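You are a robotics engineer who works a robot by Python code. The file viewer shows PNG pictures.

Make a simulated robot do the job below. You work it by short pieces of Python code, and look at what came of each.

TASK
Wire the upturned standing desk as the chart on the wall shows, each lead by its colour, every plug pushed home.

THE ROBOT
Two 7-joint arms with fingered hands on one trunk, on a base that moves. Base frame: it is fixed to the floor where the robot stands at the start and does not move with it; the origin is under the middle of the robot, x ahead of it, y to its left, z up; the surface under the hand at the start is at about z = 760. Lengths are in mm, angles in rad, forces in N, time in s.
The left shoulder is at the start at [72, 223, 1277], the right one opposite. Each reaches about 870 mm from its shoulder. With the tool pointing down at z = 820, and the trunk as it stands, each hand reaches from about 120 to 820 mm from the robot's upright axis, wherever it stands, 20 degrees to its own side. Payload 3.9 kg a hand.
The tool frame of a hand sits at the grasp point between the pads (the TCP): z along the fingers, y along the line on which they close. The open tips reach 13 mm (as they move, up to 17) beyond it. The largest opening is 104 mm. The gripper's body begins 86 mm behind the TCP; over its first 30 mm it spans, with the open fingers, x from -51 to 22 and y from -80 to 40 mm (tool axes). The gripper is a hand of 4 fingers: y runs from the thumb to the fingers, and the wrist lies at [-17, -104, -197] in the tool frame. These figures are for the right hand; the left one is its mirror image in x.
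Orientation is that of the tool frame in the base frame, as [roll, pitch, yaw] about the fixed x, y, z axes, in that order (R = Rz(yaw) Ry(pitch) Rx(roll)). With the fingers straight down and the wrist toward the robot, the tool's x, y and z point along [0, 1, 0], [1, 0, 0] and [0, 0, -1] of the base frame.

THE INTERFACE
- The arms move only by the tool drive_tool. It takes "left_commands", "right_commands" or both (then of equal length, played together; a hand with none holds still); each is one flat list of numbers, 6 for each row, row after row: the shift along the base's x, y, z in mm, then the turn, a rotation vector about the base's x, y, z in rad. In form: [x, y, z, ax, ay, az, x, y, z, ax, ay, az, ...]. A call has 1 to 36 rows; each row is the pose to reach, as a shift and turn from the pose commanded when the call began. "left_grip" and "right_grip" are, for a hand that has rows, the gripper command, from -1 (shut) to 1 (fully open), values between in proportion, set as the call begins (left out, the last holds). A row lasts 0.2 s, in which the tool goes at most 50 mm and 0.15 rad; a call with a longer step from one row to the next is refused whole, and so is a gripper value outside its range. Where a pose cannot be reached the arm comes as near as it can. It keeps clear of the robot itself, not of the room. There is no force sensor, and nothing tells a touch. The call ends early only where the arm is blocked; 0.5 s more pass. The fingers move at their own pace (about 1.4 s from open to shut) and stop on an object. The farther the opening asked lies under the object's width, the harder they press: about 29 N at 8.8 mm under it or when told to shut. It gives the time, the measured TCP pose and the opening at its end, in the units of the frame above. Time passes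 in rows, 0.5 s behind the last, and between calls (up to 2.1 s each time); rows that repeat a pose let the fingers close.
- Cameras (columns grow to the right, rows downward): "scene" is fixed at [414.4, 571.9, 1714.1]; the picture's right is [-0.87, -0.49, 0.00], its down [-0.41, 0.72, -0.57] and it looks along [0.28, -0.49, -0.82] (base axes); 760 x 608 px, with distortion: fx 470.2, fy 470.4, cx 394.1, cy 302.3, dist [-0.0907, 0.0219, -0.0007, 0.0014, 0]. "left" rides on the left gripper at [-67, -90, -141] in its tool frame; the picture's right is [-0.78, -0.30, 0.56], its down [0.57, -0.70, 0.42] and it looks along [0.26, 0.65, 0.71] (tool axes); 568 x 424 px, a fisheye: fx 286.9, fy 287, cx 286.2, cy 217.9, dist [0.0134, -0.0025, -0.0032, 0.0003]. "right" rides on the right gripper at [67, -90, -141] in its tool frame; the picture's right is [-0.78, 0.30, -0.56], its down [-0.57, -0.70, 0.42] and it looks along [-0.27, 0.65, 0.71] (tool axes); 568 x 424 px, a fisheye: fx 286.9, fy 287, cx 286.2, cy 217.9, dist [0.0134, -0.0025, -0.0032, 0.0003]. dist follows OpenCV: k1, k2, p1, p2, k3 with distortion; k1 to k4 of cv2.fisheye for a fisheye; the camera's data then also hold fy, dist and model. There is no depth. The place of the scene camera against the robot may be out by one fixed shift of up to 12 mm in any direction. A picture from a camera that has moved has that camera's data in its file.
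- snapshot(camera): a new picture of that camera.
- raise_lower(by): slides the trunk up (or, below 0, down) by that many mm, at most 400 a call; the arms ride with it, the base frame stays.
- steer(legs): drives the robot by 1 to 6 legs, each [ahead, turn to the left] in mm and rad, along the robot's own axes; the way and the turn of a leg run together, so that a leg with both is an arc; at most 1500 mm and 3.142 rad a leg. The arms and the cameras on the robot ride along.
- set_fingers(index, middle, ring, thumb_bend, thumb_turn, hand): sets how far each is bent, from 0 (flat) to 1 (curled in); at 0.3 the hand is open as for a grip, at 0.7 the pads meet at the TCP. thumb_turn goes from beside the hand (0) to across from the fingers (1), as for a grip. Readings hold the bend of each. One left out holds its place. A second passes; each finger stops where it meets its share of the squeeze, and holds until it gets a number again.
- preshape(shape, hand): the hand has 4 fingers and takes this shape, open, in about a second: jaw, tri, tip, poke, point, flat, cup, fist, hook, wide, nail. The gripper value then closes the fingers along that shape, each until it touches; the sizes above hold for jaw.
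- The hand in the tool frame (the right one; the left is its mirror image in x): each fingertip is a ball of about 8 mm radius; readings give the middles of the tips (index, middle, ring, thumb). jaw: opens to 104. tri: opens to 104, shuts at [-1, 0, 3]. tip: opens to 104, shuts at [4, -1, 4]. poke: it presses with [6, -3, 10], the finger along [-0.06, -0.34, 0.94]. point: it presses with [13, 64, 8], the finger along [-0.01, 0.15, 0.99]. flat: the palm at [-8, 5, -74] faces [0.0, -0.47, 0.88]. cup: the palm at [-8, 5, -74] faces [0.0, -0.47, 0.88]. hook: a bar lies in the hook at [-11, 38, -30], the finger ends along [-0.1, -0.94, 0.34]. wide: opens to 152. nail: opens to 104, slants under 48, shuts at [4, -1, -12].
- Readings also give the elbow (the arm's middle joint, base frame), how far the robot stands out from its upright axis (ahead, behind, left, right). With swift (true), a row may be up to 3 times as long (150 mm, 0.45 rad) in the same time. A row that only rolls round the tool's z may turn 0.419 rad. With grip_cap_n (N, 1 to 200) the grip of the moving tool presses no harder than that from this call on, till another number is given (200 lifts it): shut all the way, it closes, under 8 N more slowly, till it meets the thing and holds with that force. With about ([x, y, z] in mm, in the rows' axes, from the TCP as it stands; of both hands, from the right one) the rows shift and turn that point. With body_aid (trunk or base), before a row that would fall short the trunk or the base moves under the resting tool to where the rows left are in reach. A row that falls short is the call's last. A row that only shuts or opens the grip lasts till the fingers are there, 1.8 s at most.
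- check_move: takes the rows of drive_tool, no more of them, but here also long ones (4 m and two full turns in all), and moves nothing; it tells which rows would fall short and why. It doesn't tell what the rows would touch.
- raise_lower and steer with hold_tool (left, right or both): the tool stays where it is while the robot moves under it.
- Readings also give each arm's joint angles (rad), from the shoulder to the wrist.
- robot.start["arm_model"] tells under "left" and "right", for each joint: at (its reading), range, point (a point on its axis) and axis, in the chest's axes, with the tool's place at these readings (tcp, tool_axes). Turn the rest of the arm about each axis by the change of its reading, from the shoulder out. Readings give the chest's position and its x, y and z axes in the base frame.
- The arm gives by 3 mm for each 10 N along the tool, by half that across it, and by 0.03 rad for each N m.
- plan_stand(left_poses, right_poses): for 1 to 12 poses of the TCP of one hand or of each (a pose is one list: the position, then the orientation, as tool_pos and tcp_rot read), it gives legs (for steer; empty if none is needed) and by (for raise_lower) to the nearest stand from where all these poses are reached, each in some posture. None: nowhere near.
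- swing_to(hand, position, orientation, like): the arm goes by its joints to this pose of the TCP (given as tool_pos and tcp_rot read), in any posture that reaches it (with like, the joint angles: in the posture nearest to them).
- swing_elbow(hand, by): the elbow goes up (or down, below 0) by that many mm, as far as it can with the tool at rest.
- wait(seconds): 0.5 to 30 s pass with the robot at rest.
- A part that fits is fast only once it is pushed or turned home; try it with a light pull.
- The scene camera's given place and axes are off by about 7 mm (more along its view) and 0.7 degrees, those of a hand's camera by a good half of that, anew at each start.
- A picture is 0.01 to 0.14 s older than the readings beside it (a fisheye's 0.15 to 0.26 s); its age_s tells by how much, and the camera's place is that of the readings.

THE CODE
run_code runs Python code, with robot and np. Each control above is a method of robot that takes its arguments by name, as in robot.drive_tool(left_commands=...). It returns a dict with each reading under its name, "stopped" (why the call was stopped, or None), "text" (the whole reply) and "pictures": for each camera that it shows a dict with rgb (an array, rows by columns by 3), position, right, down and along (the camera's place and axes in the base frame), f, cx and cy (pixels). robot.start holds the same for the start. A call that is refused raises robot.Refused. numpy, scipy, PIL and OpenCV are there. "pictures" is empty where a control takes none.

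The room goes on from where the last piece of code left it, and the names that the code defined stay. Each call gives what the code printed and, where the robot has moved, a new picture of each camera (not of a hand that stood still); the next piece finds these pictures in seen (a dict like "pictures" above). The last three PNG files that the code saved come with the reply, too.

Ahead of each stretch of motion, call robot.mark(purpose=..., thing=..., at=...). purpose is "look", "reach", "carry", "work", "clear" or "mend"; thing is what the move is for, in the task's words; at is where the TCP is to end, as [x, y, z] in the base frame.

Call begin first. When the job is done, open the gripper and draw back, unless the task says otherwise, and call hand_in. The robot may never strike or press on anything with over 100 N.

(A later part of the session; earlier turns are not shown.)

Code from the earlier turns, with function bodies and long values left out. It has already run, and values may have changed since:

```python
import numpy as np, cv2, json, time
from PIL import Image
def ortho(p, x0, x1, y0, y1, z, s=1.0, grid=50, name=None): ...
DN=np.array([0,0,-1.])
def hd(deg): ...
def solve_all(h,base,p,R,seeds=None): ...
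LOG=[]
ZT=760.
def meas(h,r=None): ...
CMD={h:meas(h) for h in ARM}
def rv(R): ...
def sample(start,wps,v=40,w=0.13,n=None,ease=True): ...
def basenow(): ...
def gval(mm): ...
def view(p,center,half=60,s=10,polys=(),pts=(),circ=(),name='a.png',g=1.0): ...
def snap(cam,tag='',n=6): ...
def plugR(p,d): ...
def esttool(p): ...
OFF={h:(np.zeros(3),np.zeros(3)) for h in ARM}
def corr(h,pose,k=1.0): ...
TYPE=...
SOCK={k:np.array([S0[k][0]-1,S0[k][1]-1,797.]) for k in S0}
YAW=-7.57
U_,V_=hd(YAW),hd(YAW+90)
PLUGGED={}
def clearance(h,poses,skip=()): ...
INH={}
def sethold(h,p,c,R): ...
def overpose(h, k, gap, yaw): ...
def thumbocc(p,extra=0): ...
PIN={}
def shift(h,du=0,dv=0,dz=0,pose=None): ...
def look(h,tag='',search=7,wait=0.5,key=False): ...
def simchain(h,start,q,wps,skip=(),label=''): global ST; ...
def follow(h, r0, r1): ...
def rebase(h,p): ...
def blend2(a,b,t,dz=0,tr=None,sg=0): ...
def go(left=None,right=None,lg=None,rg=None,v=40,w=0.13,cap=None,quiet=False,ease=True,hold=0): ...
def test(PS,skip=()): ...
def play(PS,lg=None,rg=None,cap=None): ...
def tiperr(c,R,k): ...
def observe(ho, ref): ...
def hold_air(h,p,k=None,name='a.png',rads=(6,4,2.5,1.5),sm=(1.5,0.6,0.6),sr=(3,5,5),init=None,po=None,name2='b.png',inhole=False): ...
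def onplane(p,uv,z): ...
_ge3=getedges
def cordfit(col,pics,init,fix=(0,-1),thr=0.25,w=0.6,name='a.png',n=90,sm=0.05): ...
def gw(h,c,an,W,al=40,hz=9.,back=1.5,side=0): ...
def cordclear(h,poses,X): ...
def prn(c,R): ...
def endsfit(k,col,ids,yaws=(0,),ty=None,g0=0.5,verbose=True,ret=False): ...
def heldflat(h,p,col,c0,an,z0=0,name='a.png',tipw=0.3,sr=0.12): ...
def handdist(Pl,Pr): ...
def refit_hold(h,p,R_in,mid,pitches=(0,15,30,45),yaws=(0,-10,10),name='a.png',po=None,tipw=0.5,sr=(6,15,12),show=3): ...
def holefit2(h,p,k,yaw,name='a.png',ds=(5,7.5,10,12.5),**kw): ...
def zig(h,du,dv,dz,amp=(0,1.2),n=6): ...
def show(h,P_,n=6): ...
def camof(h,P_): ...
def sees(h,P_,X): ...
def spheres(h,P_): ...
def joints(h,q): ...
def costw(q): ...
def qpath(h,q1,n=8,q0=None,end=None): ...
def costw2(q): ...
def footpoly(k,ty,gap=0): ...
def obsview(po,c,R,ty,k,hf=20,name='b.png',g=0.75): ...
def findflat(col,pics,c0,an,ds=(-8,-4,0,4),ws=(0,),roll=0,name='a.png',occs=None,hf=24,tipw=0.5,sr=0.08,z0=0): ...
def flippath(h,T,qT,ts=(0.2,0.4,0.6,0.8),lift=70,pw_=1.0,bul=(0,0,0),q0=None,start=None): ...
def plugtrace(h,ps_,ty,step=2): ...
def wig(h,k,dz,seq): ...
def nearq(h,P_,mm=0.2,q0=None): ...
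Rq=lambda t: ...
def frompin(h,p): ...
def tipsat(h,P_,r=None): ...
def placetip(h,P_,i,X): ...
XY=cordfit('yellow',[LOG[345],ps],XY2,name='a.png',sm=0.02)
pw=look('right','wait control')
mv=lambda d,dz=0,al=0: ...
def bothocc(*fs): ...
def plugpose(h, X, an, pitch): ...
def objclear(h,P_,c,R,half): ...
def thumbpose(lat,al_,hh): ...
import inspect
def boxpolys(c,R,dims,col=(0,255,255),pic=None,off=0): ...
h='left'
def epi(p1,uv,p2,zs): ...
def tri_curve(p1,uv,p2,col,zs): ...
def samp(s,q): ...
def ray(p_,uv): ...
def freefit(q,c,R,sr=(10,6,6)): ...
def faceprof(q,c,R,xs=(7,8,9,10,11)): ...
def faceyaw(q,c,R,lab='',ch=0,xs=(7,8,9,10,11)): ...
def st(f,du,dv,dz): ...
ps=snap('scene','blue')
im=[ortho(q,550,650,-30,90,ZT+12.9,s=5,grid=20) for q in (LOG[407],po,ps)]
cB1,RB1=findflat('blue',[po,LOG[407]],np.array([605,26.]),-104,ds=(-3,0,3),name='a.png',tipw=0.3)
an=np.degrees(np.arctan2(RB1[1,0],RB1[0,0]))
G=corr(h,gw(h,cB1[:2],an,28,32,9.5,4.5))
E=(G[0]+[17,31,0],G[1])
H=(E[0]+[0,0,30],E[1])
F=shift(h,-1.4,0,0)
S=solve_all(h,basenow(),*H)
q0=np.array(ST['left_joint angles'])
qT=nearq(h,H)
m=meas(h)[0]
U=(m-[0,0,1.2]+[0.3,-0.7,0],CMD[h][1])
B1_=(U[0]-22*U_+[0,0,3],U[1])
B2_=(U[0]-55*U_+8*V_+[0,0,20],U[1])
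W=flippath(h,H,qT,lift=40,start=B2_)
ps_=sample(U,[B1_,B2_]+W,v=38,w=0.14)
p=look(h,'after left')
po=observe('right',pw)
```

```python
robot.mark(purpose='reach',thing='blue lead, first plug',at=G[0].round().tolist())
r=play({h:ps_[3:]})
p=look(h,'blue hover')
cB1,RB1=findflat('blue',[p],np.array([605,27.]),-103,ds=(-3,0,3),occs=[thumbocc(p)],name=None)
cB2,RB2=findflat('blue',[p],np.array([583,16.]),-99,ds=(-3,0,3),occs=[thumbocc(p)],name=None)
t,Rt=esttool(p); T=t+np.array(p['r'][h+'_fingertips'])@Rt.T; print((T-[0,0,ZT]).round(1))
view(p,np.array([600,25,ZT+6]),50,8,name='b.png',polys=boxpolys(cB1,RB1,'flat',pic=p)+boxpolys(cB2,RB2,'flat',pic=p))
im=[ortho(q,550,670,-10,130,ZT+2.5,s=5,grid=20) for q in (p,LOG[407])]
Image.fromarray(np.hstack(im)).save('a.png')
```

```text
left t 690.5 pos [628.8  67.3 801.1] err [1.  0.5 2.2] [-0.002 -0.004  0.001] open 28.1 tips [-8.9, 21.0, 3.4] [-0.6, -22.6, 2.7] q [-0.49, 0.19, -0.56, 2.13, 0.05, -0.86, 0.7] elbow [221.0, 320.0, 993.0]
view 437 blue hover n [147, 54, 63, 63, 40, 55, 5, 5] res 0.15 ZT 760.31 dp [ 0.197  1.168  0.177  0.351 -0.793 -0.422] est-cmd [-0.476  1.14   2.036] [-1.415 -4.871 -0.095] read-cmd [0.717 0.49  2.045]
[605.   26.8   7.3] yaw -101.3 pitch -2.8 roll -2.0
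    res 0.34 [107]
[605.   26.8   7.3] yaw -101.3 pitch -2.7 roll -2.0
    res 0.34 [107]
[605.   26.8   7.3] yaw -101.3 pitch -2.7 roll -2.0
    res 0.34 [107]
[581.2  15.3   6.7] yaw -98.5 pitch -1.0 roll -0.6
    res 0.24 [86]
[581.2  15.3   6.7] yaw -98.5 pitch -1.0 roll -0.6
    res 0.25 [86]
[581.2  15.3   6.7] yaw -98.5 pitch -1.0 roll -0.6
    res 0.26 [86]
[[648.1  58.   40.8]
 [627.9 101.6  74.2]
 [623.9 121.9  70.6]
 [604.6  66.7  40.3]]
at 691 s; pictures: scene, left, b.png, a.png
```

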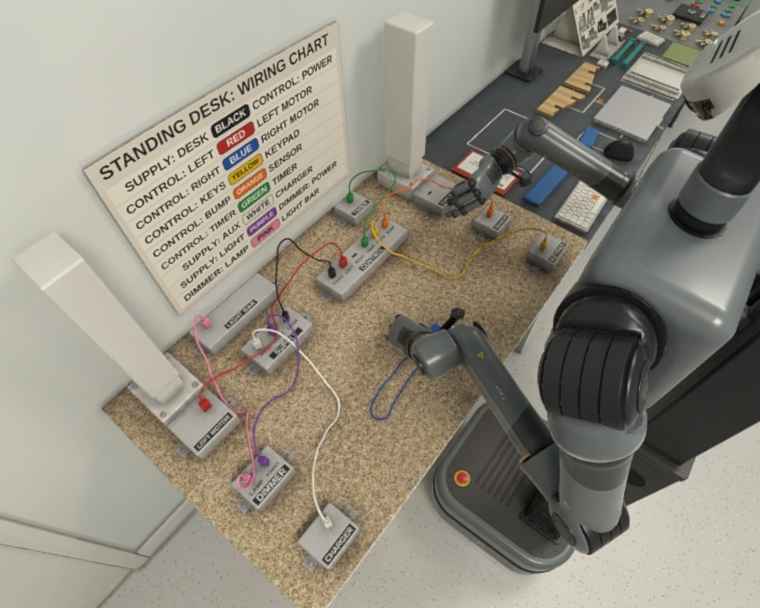

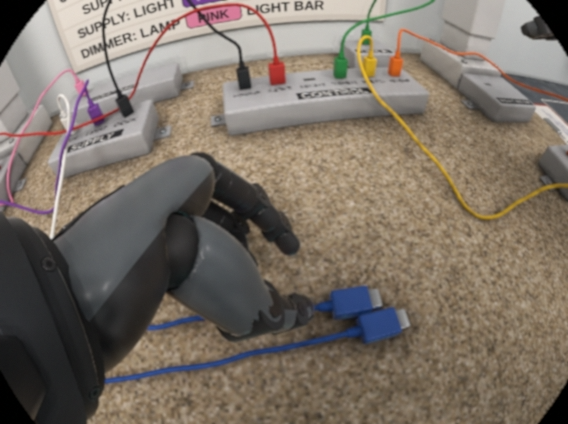

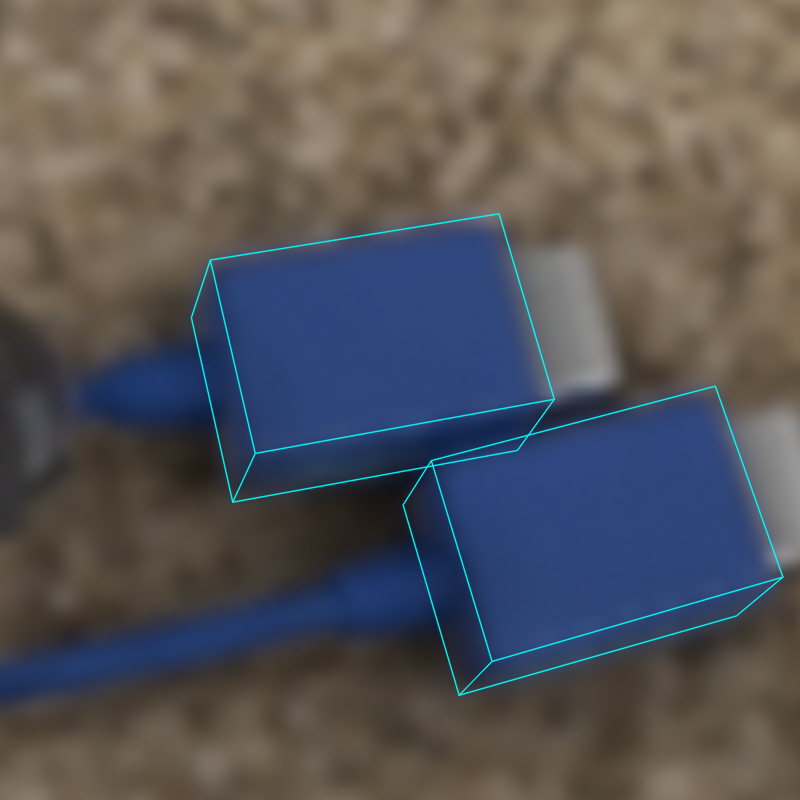

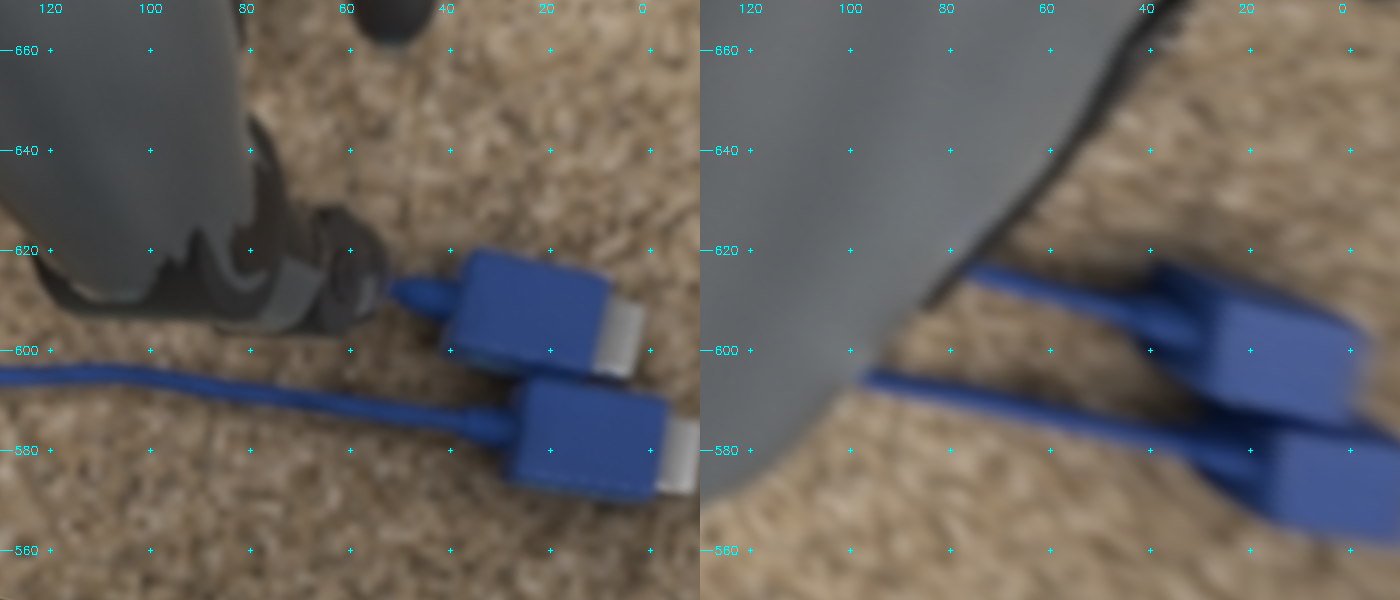

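```python
an=-101.5; c0=np.array([605,26.8])
G=corr(h,gw(h,c0,an,28,32,10.0,4.5))
th=tipsat(h,G)[3]+OFF[h][0]; print(th.round(1))
mv=lambda x,y,dz=0: (G[0]+[x-th[0],y-th[1],dz],G[1])
E=mv(601,66)
ps_=[mv(602,66,16),mv(601,66,4),E]+sample(E,[mv(585,52),mv(580.5,41),G],v=10)
if test({h:ps_}):
    r=play({h:ps_})
    p=look(h,'blue down')
    cB1,RB1=findflat('blue',[p],c0,an,ds=(0,),ws=(0,3),occs=[thumbocc(p)],name=None)
    t,Rt=esttool(p); T=t+np.array(p['r'][h+'_fingertips'])@Rt.T
    print('tips in plug',((T[0]-cB1)@RB1).round(1),((T[3]-cB1)@RB1).round(1),'h',(T[[0,3],2]-ZT).round(1))
    view(p,np.array([305,290]),60,7,name='a.png',g=0.8,polys=boxpolys(cB1,RB1,'flat',pic=p));
```

```text
[585.   34.7 771.2]
left
 clear: [('ringPIP', (10.5, 'desk', 8)), ('idxDIP', (11.6, 'desk', 8)), ('midPIP', (18.0, 'desk', 8)), ('thumbIP', (21.1, 'desk', 8)), ('idxPIP', (27.5, 'desk', 2))]
 ik: maxerr 0.0 0.000 minmargin 0.43 qend [-0.443  0.281 -0.707  2.01  -0.13  -0.744  0.981] elbow [232. 341. 987.]
  9 rows; every row is in reach
left t 693.2 pos [607.8  36.7 771.2] err [-0.4  1.5  2.1] [ 0.003  0.002 -0.   ] open 25.7 tips [-7.8, 18.5, 4.0] [-1.2, -18.3, 2.1] q [-0.49, 0.2, -0.67, 2.01, -0.11, -0.76, 0.87] elbow [220.0, 317.0, 990.0]
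view 438 blue down n [134, 67, 71, 83, 59, 89] res 0.13 ZT 760.31 dp [-0.685  0.117  0.374 -0.019 -1.999  1.227] est-cmd [-0.62   1.673  2.697] [ 1.935 -0.419  2.238] read-cmd [0.221 0.916 2.168]
[605.2  27.3   7.8] yaw -108.0 pitch 3.9 roll 0.3
    res 0.17 [77]
[605.2  27.3   7.8] yaw -107.9 pitch 3.9 roll 0.3
    res 0.17 [76]
tips in plug [ -6.8 -22.8  -3.7] [-1.2 24.4 -3. ] h [11.1 10.5]
at 694 s; pictures: scene, left, a.png
```

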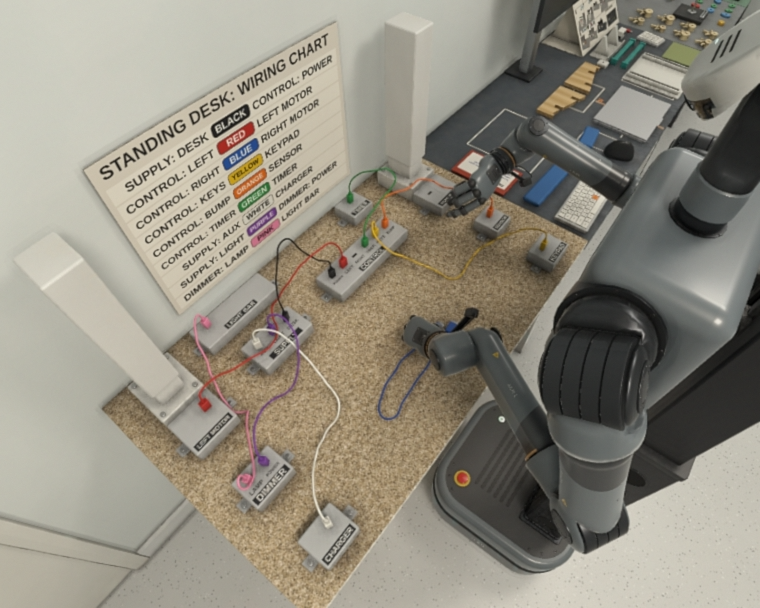

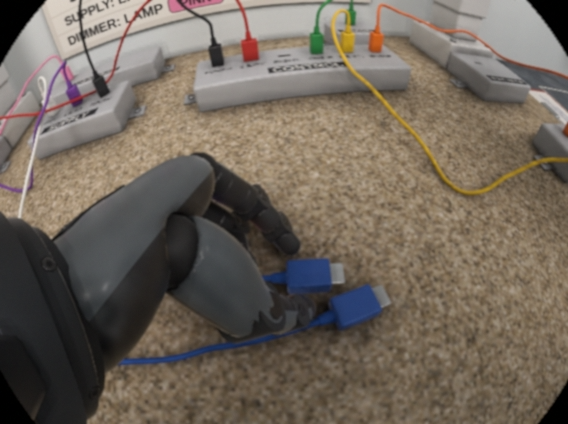

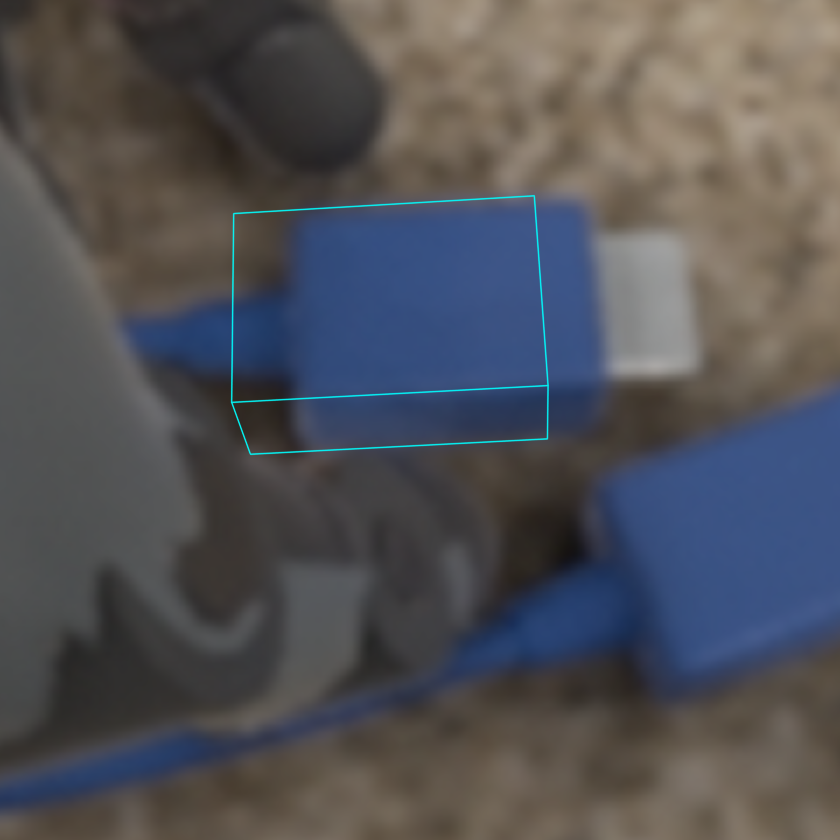

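```python
cB1,RB1=findflat('blue',[p],cB1[:2],-108,ds=(4,5.5,7),ws=(0,),occs=[thumbocc(p)],name='a.png',sr=0.02)
cB2,RB2=findflat('blue',[p],onplane(p,(356,305),ZT+12.9)[:2],-88,ds=(-3,0,3),ws=(0,),occs=[thumbocc(p)],name='b.png',sr=0.02)
print('tips in plug',((T[0]-cB1)@RB1).round(1),((T[3]-cB1)@RB1).round(1))
an=np.degrees(np.arctan2(RB1[1,0],RB1[0,0]))
G2=corr(h,gw(h,cB1[:2],an,19,32,9.0,5.0)); print(G2[0]-CMD[h][0],np.degrees(rv(G2[1]@CMD[h][1].T)))
T2=tipsat(h,G2)+OFF[h][0]; print('then',((T2[0]-cB1)@RB1).round(1),((T2[3]-cB1)@RB1).round(1),'thumb in B2',((T2[3]-cB2)@RB2).round(1),((T[3]-cB2)@RB2).round(1))
```

```text
[604.1  22.5   7.2] yaw -107.0 pitch 1.2 roll -1.0
    res 0.20 [129]
[604.1  22.5   7.2] yaw -107.0 pitch 1.2 roll -1.1
    res 0.20 [129]
[604.1  22.5   7.2] yaw -107.0 pitch 1.2 roll -1.1
    res 0.20 [129]
[574.2   2.8   7. ] yaw -89.2 pitch -2.8 roll -0.2
    res 0.30 [144]
[574.2   2.8   7. ] yaw -89.2 pitch -2.8 roll -0.2
    res 0.31 [145]
[574.2   2.8   6.9] yaw -89.3 pitch -2.4 roll -0.3
    res 0.32 [144]
tips in plug [-11.6 -22.5  -4.5] [-6.7 24.8 -3. ]
[ 0.007 -4.563 -1.69 ] [ 0.043  1.143 -2.453]
then [ -6.2 -23.7  -2.3] [-3.4 23.8 -1.8] thumb in B2 [-29.9  -8.6  -0.9] [-33.4  -8.7  -1.9]
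at 694 s; pictures: a.png, b.png
```

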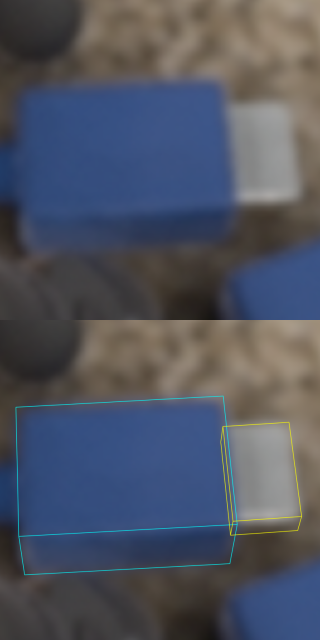

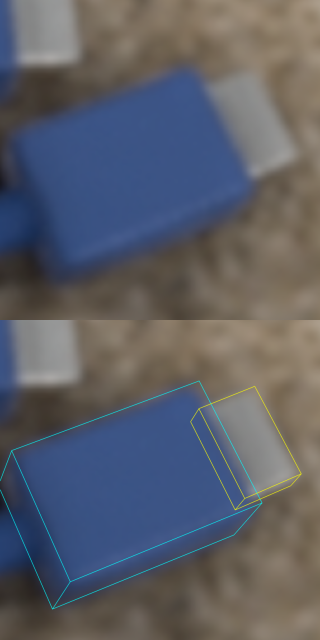

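```python
G2=(np.r_[G2[0][:2],CMD[h][0][2]-0.8]+0.8*hd(an+90),G2[1])
r=play({h:[blend2(CMD[h],G2,0.3,2.0),blend2(CMD[h],G2,0.9,1.8),G2]})
q=look(h,'blue set',wait=0); cB1,RB1=findflat('blue',[q],cB1[:2],an,ds=(0,3),occs=[thumbocc(q)],name=None,sr=0.02)
t,Rt=esttool(q); T=t+np.array(q['r'][h+'_fingertips'])@Rt.T; a_,b_=((T[0]-cB1)@RB1),((T[3]-cB1)@RB1); print(a_.round(1),b_.round(1))
if -7.5<(a_[0]+b_[0])/2<-2:
    r=go(left=[G2],lg=-1,cap=16,hold=1)
    p=look(h,'blue held'); cB1,RB1=heldflat(h,p,'blue',cB1,an,sr=0.01)
```

```text
left t 694.8 pos [608.3  32.2 771.8] err [-0.7  1.8  3.5] [-0.006 -0.001  0.003] open 29.7 tips [-9.2, 20.1, 3.9] [-0.4, -23.6, 3.4] q [-0.44, 0.24, -0.68, 2.01, -0.04, -0.78, 0.86] elbow [232.0, 331.0, 987.0]
view 439 blue set n [135, 67, 73, 80, 60, 89] res 0.14 ZT 760.31 dp [-0.056 -0.145  0.38   0.495 -1.295  0.141] est-cmd [-0.863  1.499  3.374] [-5.79 -2.64  3.61] read-cmd [-0.651  1.813  3.468]
[604.2  22.5   7.1] yaw -106.5 pitch -0.7 roll -0.8
    res 0.16 [107]
[603.4  20.3   7.5] yaw -105.5 pitch -2.7 roll 0.2
    res 0.23 [78]
[ -5.2 -22.9  -4. ] [-2.6 21.6 -3.7]
left t 695.7 pos [608.4  31.8 772. ] err [-0.6  1.4  3.7] [-0.001  0.001  0.002] open 10.2 tips [-8.1, 14.2, 4.9] [0.5, -18.2, 3.7] q [-0.44, 0.24, -0.68, 2.02, -0.05, -0.79, 0.86] elbow [231.0, 332.0, 986.0]
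view 440 blue held n [139, 67, 74, 84, 60, 92] res 0.13 ZT 760.30 dp [ 0.305 -0.713  0.569  1.444 -0.393  0.568] est-cmd [-1.182  0.245  4.044] [-1.053  2.568  2.794] read-cmd [-0.651  1.413  2.968]
[604.5  22.    7.8] yaw -107.6 pitch -3.1 roll -0.4
0.24349440575246964 [87]
in hand [-5.137 -2.302  8.504] tips in plug frame [ -4.251 -14.149  -3.948] [-4.453 15.965 -2.548]
pinch in plug frame [-4.352  0.908 -3.248]
at 696 s; pictures: scene, left, a.png
```

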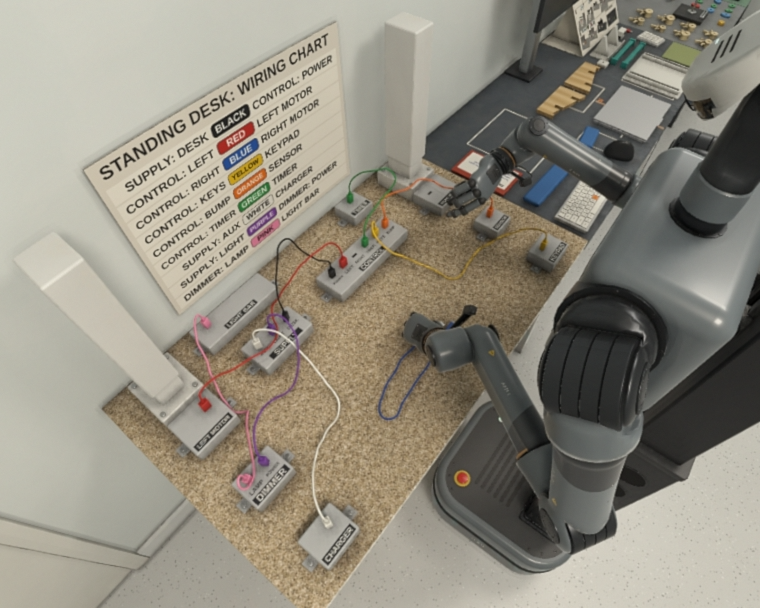

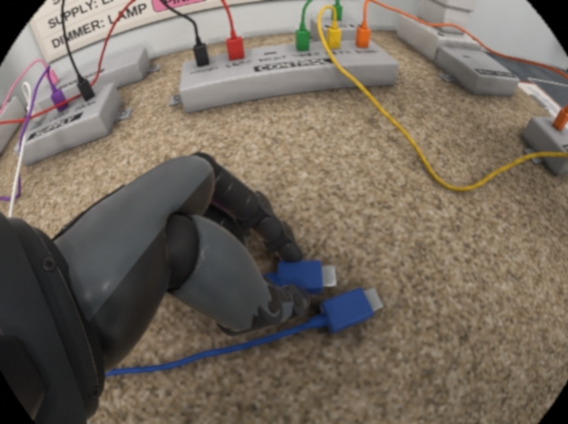

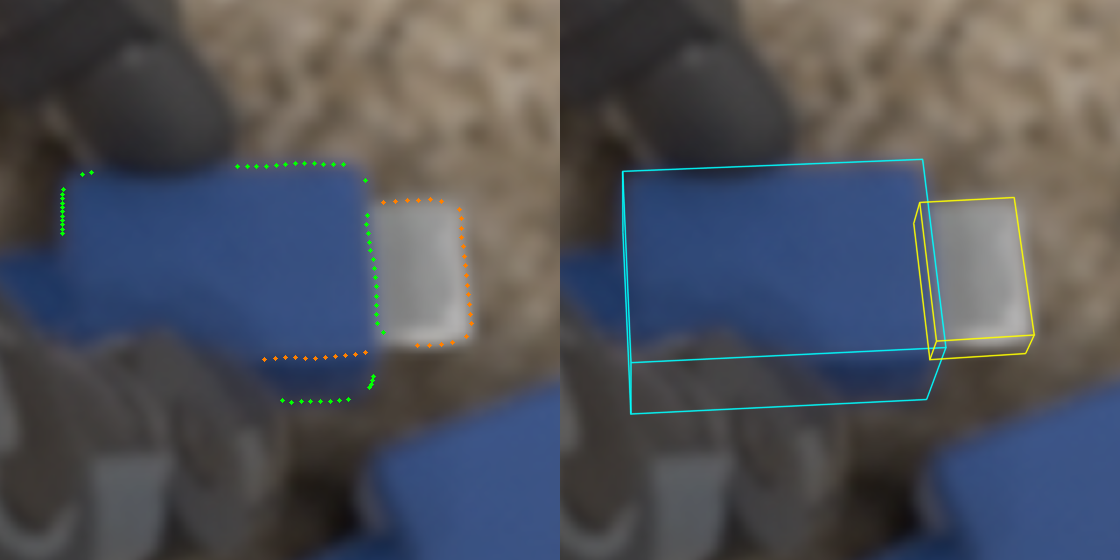

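```python
k='c_right'
R_=plugR(hd(np.degrees(np.arctan2(RB1[1,0],RB1[0,0]))),DN); sethold(h,p,cB1-[0,0,0.9],R_); rebase(h,p)
XY=cordfit('yellow',[LOG[440],LOG[436],LOG[435]],np.array([[866,-133,64],[866,-133,100],[850,-115,105],[800,-95,60],[740,-100,25],[680,-125,5],[640,-150,3]])+[0,0,ZT],fix=(0,),name='a.png')
OFF[h]=(np.array([-0.7,1.0,1.5]),OFF[h][1]*0)
T=corr(h,overpose(h,k,8,YAW))
q0=np.array(ST['left_joint angles']); qT=nearq(h,T); print(q0.round(2),qT.round(2))
A=(CMD[h][0]+[0,0,26],CMD[h][1]); Pre=(T[0]-28*U_+4*V_+[0,0,14],T[1])
W=flippath(h,Pre,qT,lift=40,bul=(0,25,0),start=A)
ps_=sample(CMD[h],[A]+W+[T],v=35,w=0.14)
ok=test({h:ps_}); cordclear(h,ps_[2:],XY); cordclear(h,[shift(h,0,0,-17,T)],XY); clearance(h,[shift(h,0,0,-17,T)]); plugtrace(h,ps_,'flat')
print(min(handdist(x,CMD['right']) for x in ps_))
```

```text
in hand [-4.666 -2.204  9.265] tips in plug frame [ -4.034 -14.177  -4.974] [-4.301 15.946 -3.803]
pinch in plug frame [-4.167  0.884 -4.388]
length 298
[[866.0, -133.0, 64.0], [866.0, -132.0, 90.0], [859.0, -124.0, 93.0], [846.0, -113.0, 84.0], [833.0, -104.0, 71.0], [817.0, -99.0, 58.0], [800.0, -100.0, 47.0], [779.0, -107.0, 38.0], [756.0, -115.0, 30.0], [728.0, -123.0, 20.0], [691.0, -129.0, 10.0], [641.0, -132.0, 2.0]]
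[-0.44  0.23 -0.68  2.02 -0.05 -0.79  0.86] [ 0.31  0.24 -0.78  1.33 -0.1  -0.11 -0.5 ]
left
 clear: [('idxDIP', (7.9, 'plug c_timer', 16)), ('thumbIP', (14.0, 'plug c_left', 16)), ('idxPIP', (27.6, 'plug c_timer', 16)), ('ringPIP', (30.3, 'desk', 0)), ('midPIP', (35.4, 'plug c_timer', 16))]
 ik: maxerr 0.0 0.000 minmargin 0.40 qend [ 0.341  0.269 -0.796  1.243 -0.582 -0.027  0.032] elbow [464. 305. 991.]
  17 rows; every row is in reach
 cord clearance [('idxPIP', (15, 14)), ('idxDIP', (27, 13)), ('idx', (36, 13)), ('midPIP', (39, 14)), ('idxK', (49, 14))]
 cord clearance [('idxPIP', (8, 0)), ('idxDIP', (30, 0)), ('midPIP', (33, 0)), ('idxK', (38, 0)), ('idx', (45, 0))]
 clear: [('idxDIP', (1.0, 'plug c_timer', 0)), ('thumbIP', (10.8, 'plug c_left', 0)), ('idxPIP', (17.7, 'plug c_timer', 0)), ('midPIP', (21.2, 'plug c_timer', 0)), ('thumbbase', (27.7, 'control', 0))]
 ik: maxerr 0.0 0.000 minmargin 0.59 qend [ 0.309  0.193 -0.699  1.142 -0.812  0.069  0.154] elbow [454. 287. 985.]
[600.   0.  24.] axis [-0.31 -0.95 -0.01] d [ 0.01  0.   -1.  ] box 24
[628.   4.  50.] axis [-0.46 -0.87 -0.16] d [ 0.2   0.07 -0.98] box 50
[660.   5.  65.] axis [-0.55 -0.76 -0.34] d [ 0.4   0.11 -0.91] box 65
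[693.   4.  74.] axis [-0.58 -0.62 -0.53] d [ 0.59  0.12 -0.8 ] box 74
[728.  -1.  77.] axis [-0.53 -0.47 -0.7 ] d [ 0.76  0.1  -0.64] box 77
[765. -10.  74.] axis [-0.42 -0.31 -0.85] d [ 0.89  0.06 -0.46] box 70
[804. -23.  68.] axis [-0.25 -0.16 -0.95] d [ 0.97 -0.02 -0.25] box 37
[843. -40.  58.] axis [-0.04 -0.02 -1.  ] d [ 0.99 -0.11 -0.04] box 22
[878. -51.  42.] axis [-0.  0. -1.] d [ 0.99 -0.13  0.  ] box 6
136.35562650714
at 696 s; pictures: scene, a.png
```

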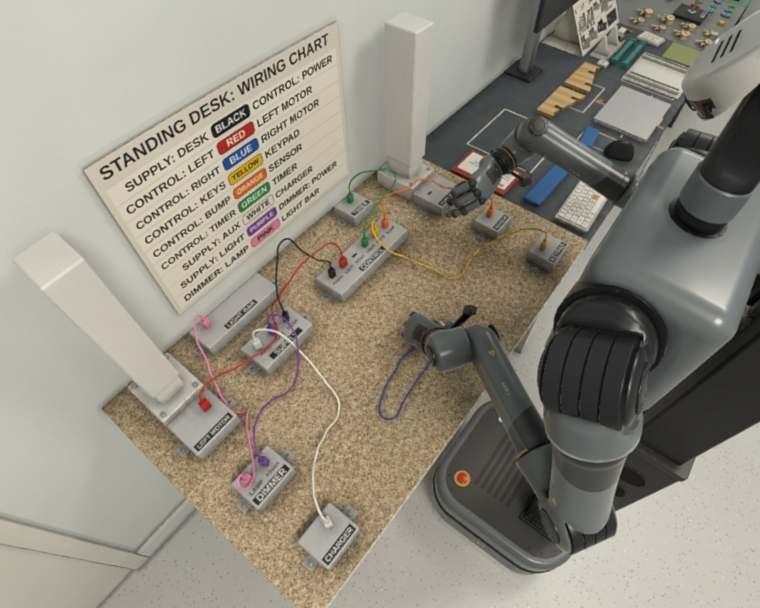

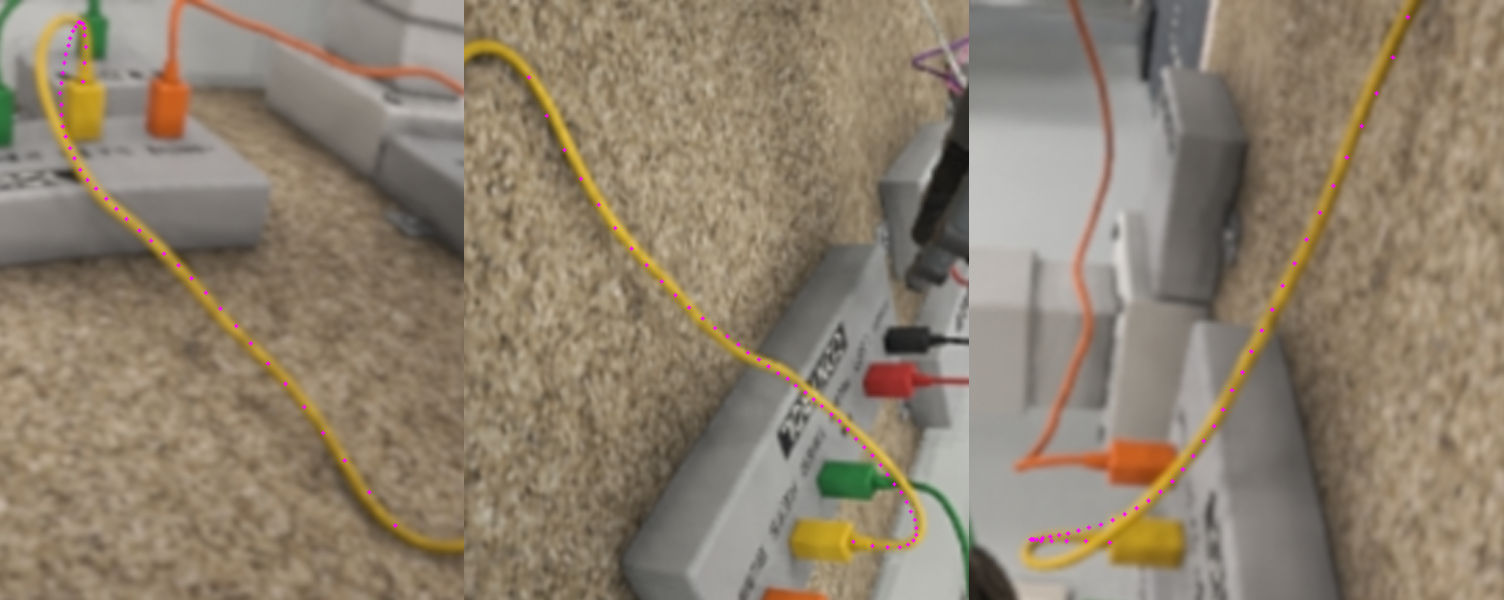

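```python
robot.mark(purpose='carry',thing='blue lead to CONTROL: RIGHT',at=T[0].round().tolist())
r0=p['r']; r=play({h:ps_})
p=look(h,'over right'); po=observe('right',pw)
INH[h]=follow(h,r0,p['r']); rebase(h,p)
cB1,RB1=refit_hold(h,p,PIN[h]['R'],PIN[h]['mid'],pitches=(0,-12,12,25),yaws=(0,-6,6),po=po,show=2)
print(tiperr(cB1,RB1,k)); faceyaw(p,cB1,RB1,ch=2)
view(po,SOCK[k]+[0,0,40],60,8,name='c.png',g=0.8);
```

```text
left t 700.1 pos [871.6 -50.9 836.8] err [-1.   0.3  2.2] [-0.001  0.004 -0.004] open 12.0 tips [-8.1, 14.0, 5.0] [-1.1, -17.7, 3.0] q [0.34, 0.28, -0.81, 1.28, -0.45, -0.05, -0.09] elbow [463.0, 308.0, 991.0]
view 441 over right n [38, 58, 25, 39, 68, 20] res 0.13 ZT 760.30 dp [ 0.584  0.493 -0.851 -0.679 -0.107 -0.419] est-cmd [-1.785  1.109  1.697] [-0.627  4.809 -2.642] read-cmd [-1.201  0.458  2.07 ]
pinch in plug frame [-4.167  0.884 -4.388]
-12 0 turn [21.5 -0.6 -0.6] pinch [-4.3 -0.9 -5.5] res 0.20 [61, 12]
25 0 turn [ 5.6 12.   3.3] pinch [-2.8  0.3 -6.4] res 0.28 [72, 13]
-12 6 turn [20.7 -0.5 -0.7] pinch [-4.3 -0.9 -5.6] res 0.24 [63, 12]
12 -6 turn [23.7  0.4  0.3] pinch [-4.2 -0.8 -5.4] res 0.24 [64, 11]
12 0 turn [23.8  0.4  0.1] pinch [-4.2 -0.8 -5.4] res 0.24 [63, 12]
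(array([ 0.333, -1.784,  7.424]), array([ 0.253, -1.494]), np.float64(-17.64328639975096))
 az -23.3 edges -11.3 6.9 10.5 front 18.2 side 3.6 total 21.8 theta 16.0 yaw -7.3
     [70, 70, 71, 71, 71, 70, 68, 67, 71, 80, 85, 84, 84, 107, 148, 178, 188, 187, 186, 187, 187, 187]
at 701 s; pictures: scene, left, a.png, c.png
```

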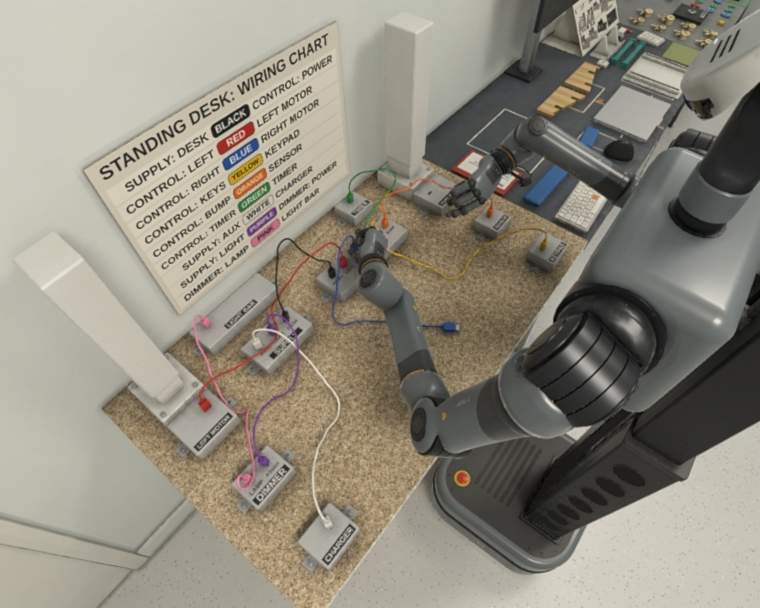

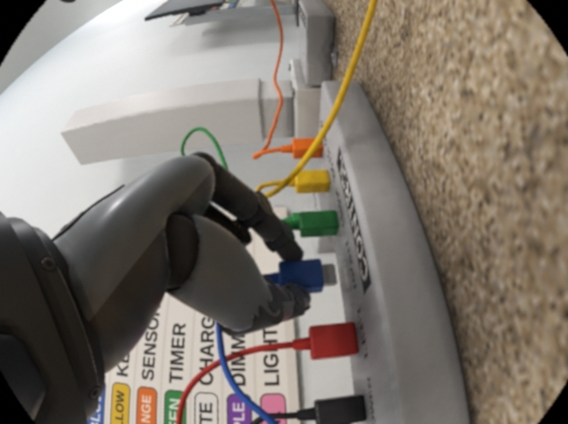

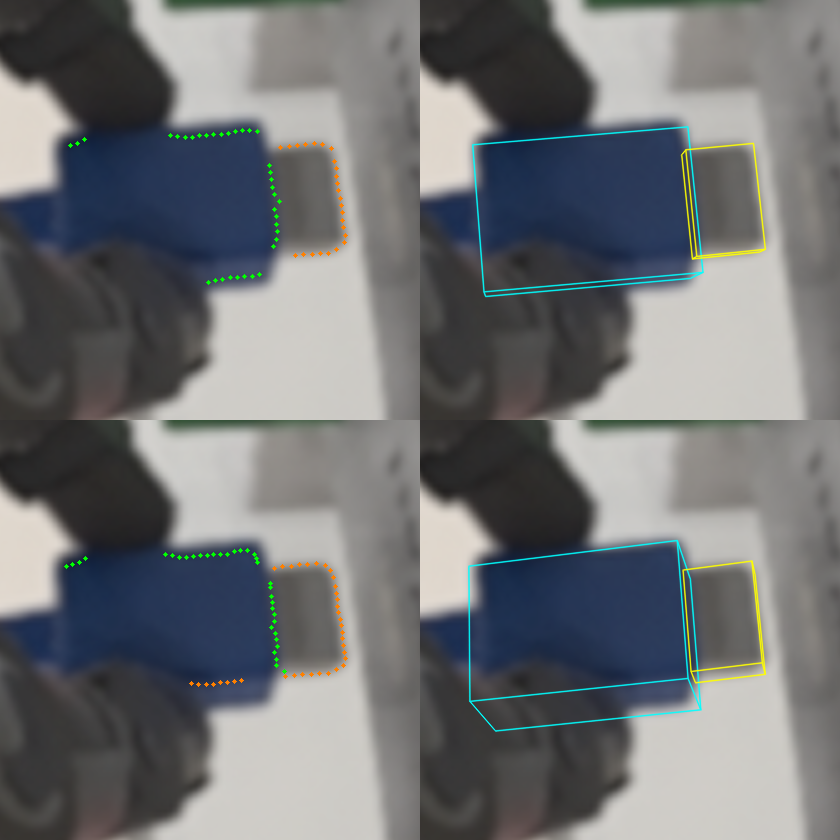

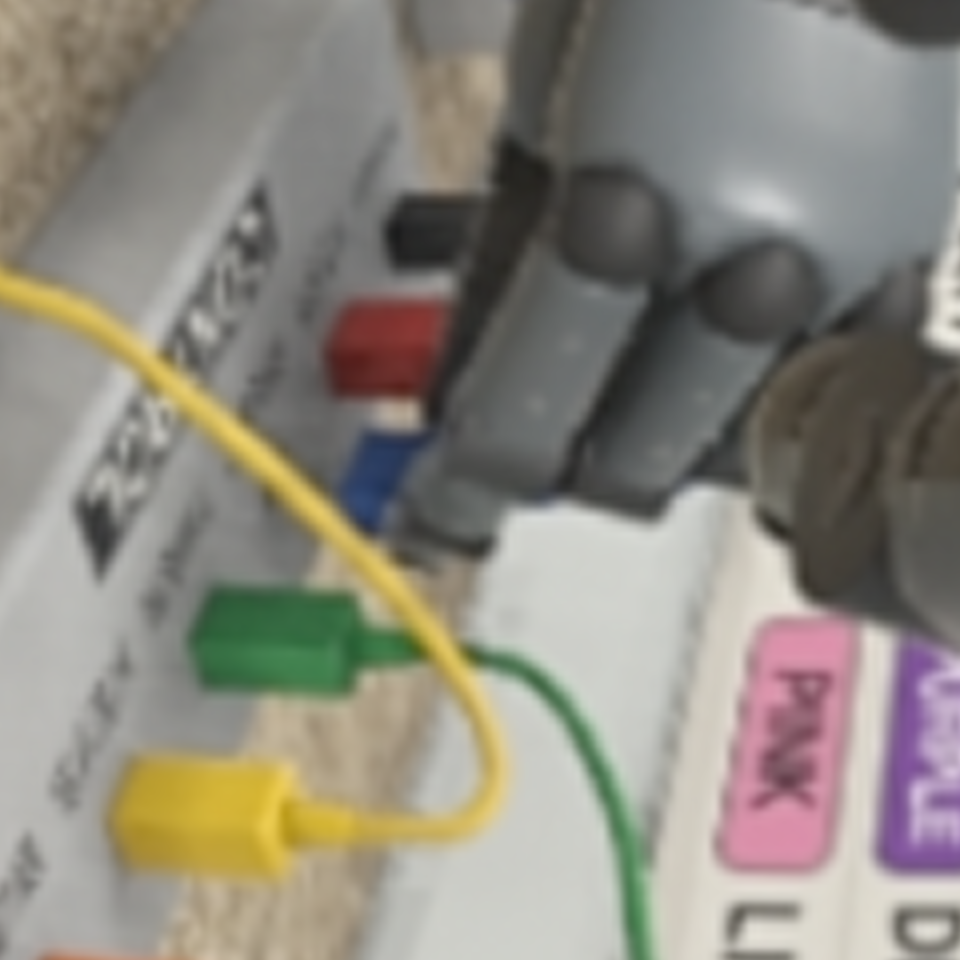

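```python
seenf=set()
def dig(f):
    if f in seenf: return
    seenf.add(f); s=inspect.getsource(f); print(s)
    import re
    for n in set(re.findall(r'\b(_ge\w*|colscore|feat\w*|edge\w*)\(',s)):
        if n in globals() and callable(globals()[n]): dig(globals()[n])
dig(_ge3)
```

```text
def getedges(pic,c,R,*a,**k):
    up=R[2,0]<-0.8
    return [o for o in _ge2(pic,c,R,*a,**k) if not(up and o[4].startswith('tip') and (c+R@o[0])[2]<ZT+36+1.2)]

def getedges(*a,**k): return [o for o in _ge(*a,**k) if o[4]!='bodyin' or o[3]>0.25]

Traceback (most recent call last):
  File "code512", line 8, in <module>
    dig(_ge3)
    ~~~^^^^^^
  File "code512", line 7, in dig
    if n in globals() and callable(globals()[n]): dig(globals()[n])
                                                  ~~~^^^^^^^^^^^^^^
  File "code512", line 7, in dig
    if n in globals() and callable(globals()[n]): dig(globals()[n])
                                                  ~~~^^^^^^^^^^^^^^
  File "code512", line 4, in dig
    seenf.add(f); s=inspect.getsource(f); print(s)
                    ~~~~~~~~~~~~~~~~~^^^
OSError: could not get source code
at 701 s; pictures: none, as the robot has not moved
```

```python
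TYPE['black']='flat'; PIN[h]['col']='black'
cB1,RB1=refit_hold(h,p,PIN[h]['R'],PIN[h]['mid'],pitches=(0,-12,12),yaws=(0,-6,6),po=None,show=2)
print(tiperr(cB1,RB1,k)); faceyaw(p,cB1,RB1,ch=2)
```

```text
12 0 turn [0.4 1.8 1.3] pinch [-3.8  1.1 -4.2] res 0.06 [28]
12 6 turn [-0.2  2.3  1.6] pinch [-3.7  1.2 -4.1] res 0.06 [28]
0 -6 turn [1.1 0.3 0.6] pinch [-3.9  1.1 -4.2] res 0.06 [28]
12 -6 turn [1.  1.2 1. ] pinch [-3.8  1.1 -4.2] res 0.07 [28]
0 0 turn [0.7 1.2 0.8] pinch [-3.8  1.1 -4.3] res 0.07 [27]
(array([-1.989, -0.979,  7.737]), array([-2.095,  0.335]), np.float64(3.4236544307719763))
 az -23.5 edges -10.9 7.2 10.7 front 18.1 side 3.5 total 21.6 theta 15.7 yaw -7.8
     [70, 70, 70, 71, 71, 71, 69, 67, 68, 76, 83, 84, 82, 94, 132, 169, 186, 187, 186, 186, 186, 187]
at 701 s; pictures: a.png
```

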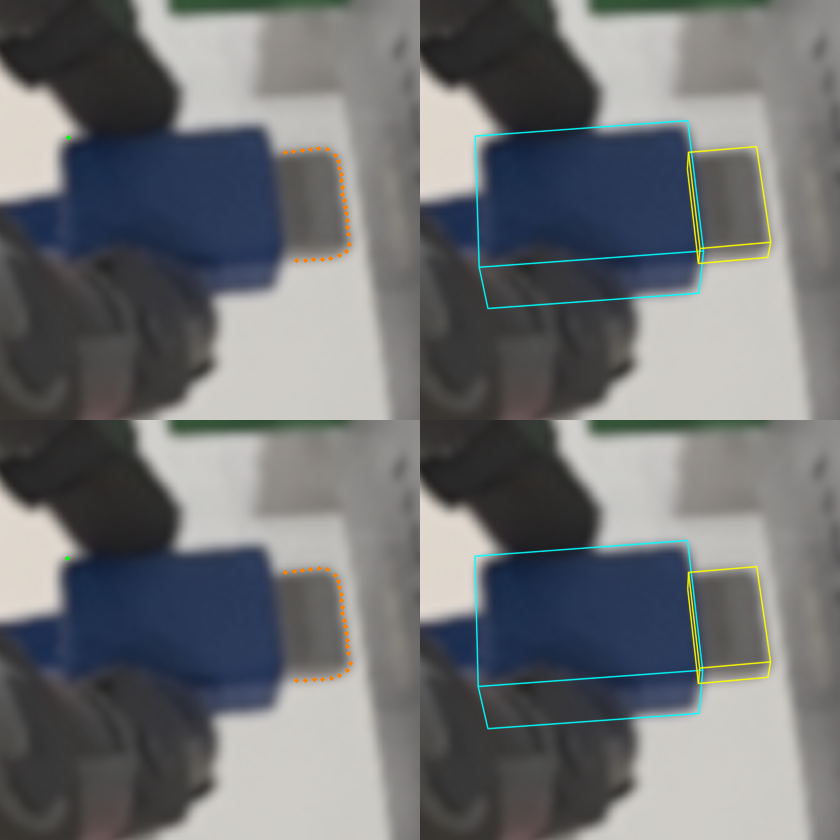

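```python
TYPE['black']='barrel'
print([ (k_,getattr(v,'shape',None)) for k_,v in p.items() if k_!='r'],[k_ for k_ in po if k_!='r'])
def recol(q,gain=1.25):
    q2={k_:v for k_,v in q.items() if not(isinstance(v,np.ndarray) and v.ndim>=2 and v.shape[0]>100)}
    Y=cv2.cvtColor(q['rgb'].astype(np.float32)/255,cv2.COLOR_RGB2YCrCb); z=(Y[...,1]-0.5)+1j*(Y[...,2]-0.5)
    ch=lambda c: (lambda y:(y[1]-0.5)+1j*(y[2]-0.5))(cv2.cvtColor(np.float32([[c]])/255,cv2.COLOR_RGB2YCrCb)[0,0])
    w=ch((100,28,24))/ch((28,48,100)); z=z*w/abs(w)*gain; Y[...,1]=z.real+0.5; Y[...,2]=z.imag+0.5
    q2['rgb']=np.clip(cv2.cvtColor(Y,cv2.COLOR_YCrCb2RGB)*255,0,255).astype(np.uint8); return q2
PIN[h]['col']='red'
cB1,RB1=refit_hold(h,recol(p),PIN[h]['R'],PIN[h]['mid'],pitches=(0,-12,12),yaws=(0,-6,6),po=None,show=1,name='b.png')
print(tiperr(cB1,RB1,k)); sethold(h,p,cB1,RB1); rebase(h,p)
cB1,RB1=hold_air(h,recol(p),k,po=recol(po),rads=(3,2.5,1.5),sm=(1.5,0.6,1.0))
```

```text
[('position', (3,)), ('right', (3,)), ('down', (3,)), ('along', (3,)), ('f', None), ('cx', None), ('cy', None), ('fy', None), ('dist', (4,)), ('model', None), ('age_s', None), ('rgb', (424, 568, 3)), ('cam', None), ('tag', None), ('id', None), ('given', None), ('raw', None), ('cmd', None), ('key', None), ('dp', (6,)), ('cub', None), ('lin', None)] ['position', 'right', 'down', 'along', 'f', 'cx', 'cy', 'fy', 'dist', 'model', 'age_s', 'rgb', 'cam', 'tag', 'id', 'given', 'raw', 'cub', 'lin']
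0 -6 turn [1.  0.8 0.6] pinch [-3.9  1.1 -4.3] res 0.06 [27]
12 6 turn [-1.   4.1  1.6] pinch [-3.5  1.  -4.3] res 0.06 [27]
0 0 turn [0.7 1.2 0.8] pinch [-3.8  1.1 -4.3] res 0.07 [27]
0 6 turn [0.4 1.6 1. ] pinch [-3.8  1.1 -4.2] res 0.07 [27]
-12 0 turn [ 1.9 -1.1  0.3] pinch [-4.1  1.1 -4.1] res 0.07 [27]
(array([-1.425, -1.236,  7.683]), array([-1.05 , -0.305]), np.float64(2.880797928657975))
in hand [-5.281 -1.299  9.682] tips in plug frame [ -3.893 -15.08   -4.621] [-3.86 17.19 -3.91]
pinch in plug frame [-3.877  1.055 -4.266]
 own res 0.06 [27] turn in hand [ 0.1 -0.5  0.4] slip [-0.03  0.19  0.13] sd tip [0.17 0.61 1.32] sd rot [2.5 2.9 1. ]
    tip-socket: u -1.34 v -1.22 up 7.67 gap under body 16.67 lean u -0.6 v 0.2 deg yaw-desk 2.8
 two res 0.11 [26, 6] turn in hand [ 1.7 -3.7 -0.4] slip [-0.54  0.46 -0.19] sd tip [0.1  0.24 0.52] sd rot [2.2 2.1 0.8]
    tip-socket: u 0.49 v -1.97 up 7.46 gap under body 16.46 lean u 2.6 v -0.6 deg yaw-desk 1.2
at 701 s; pictures: b.png, a.png
```

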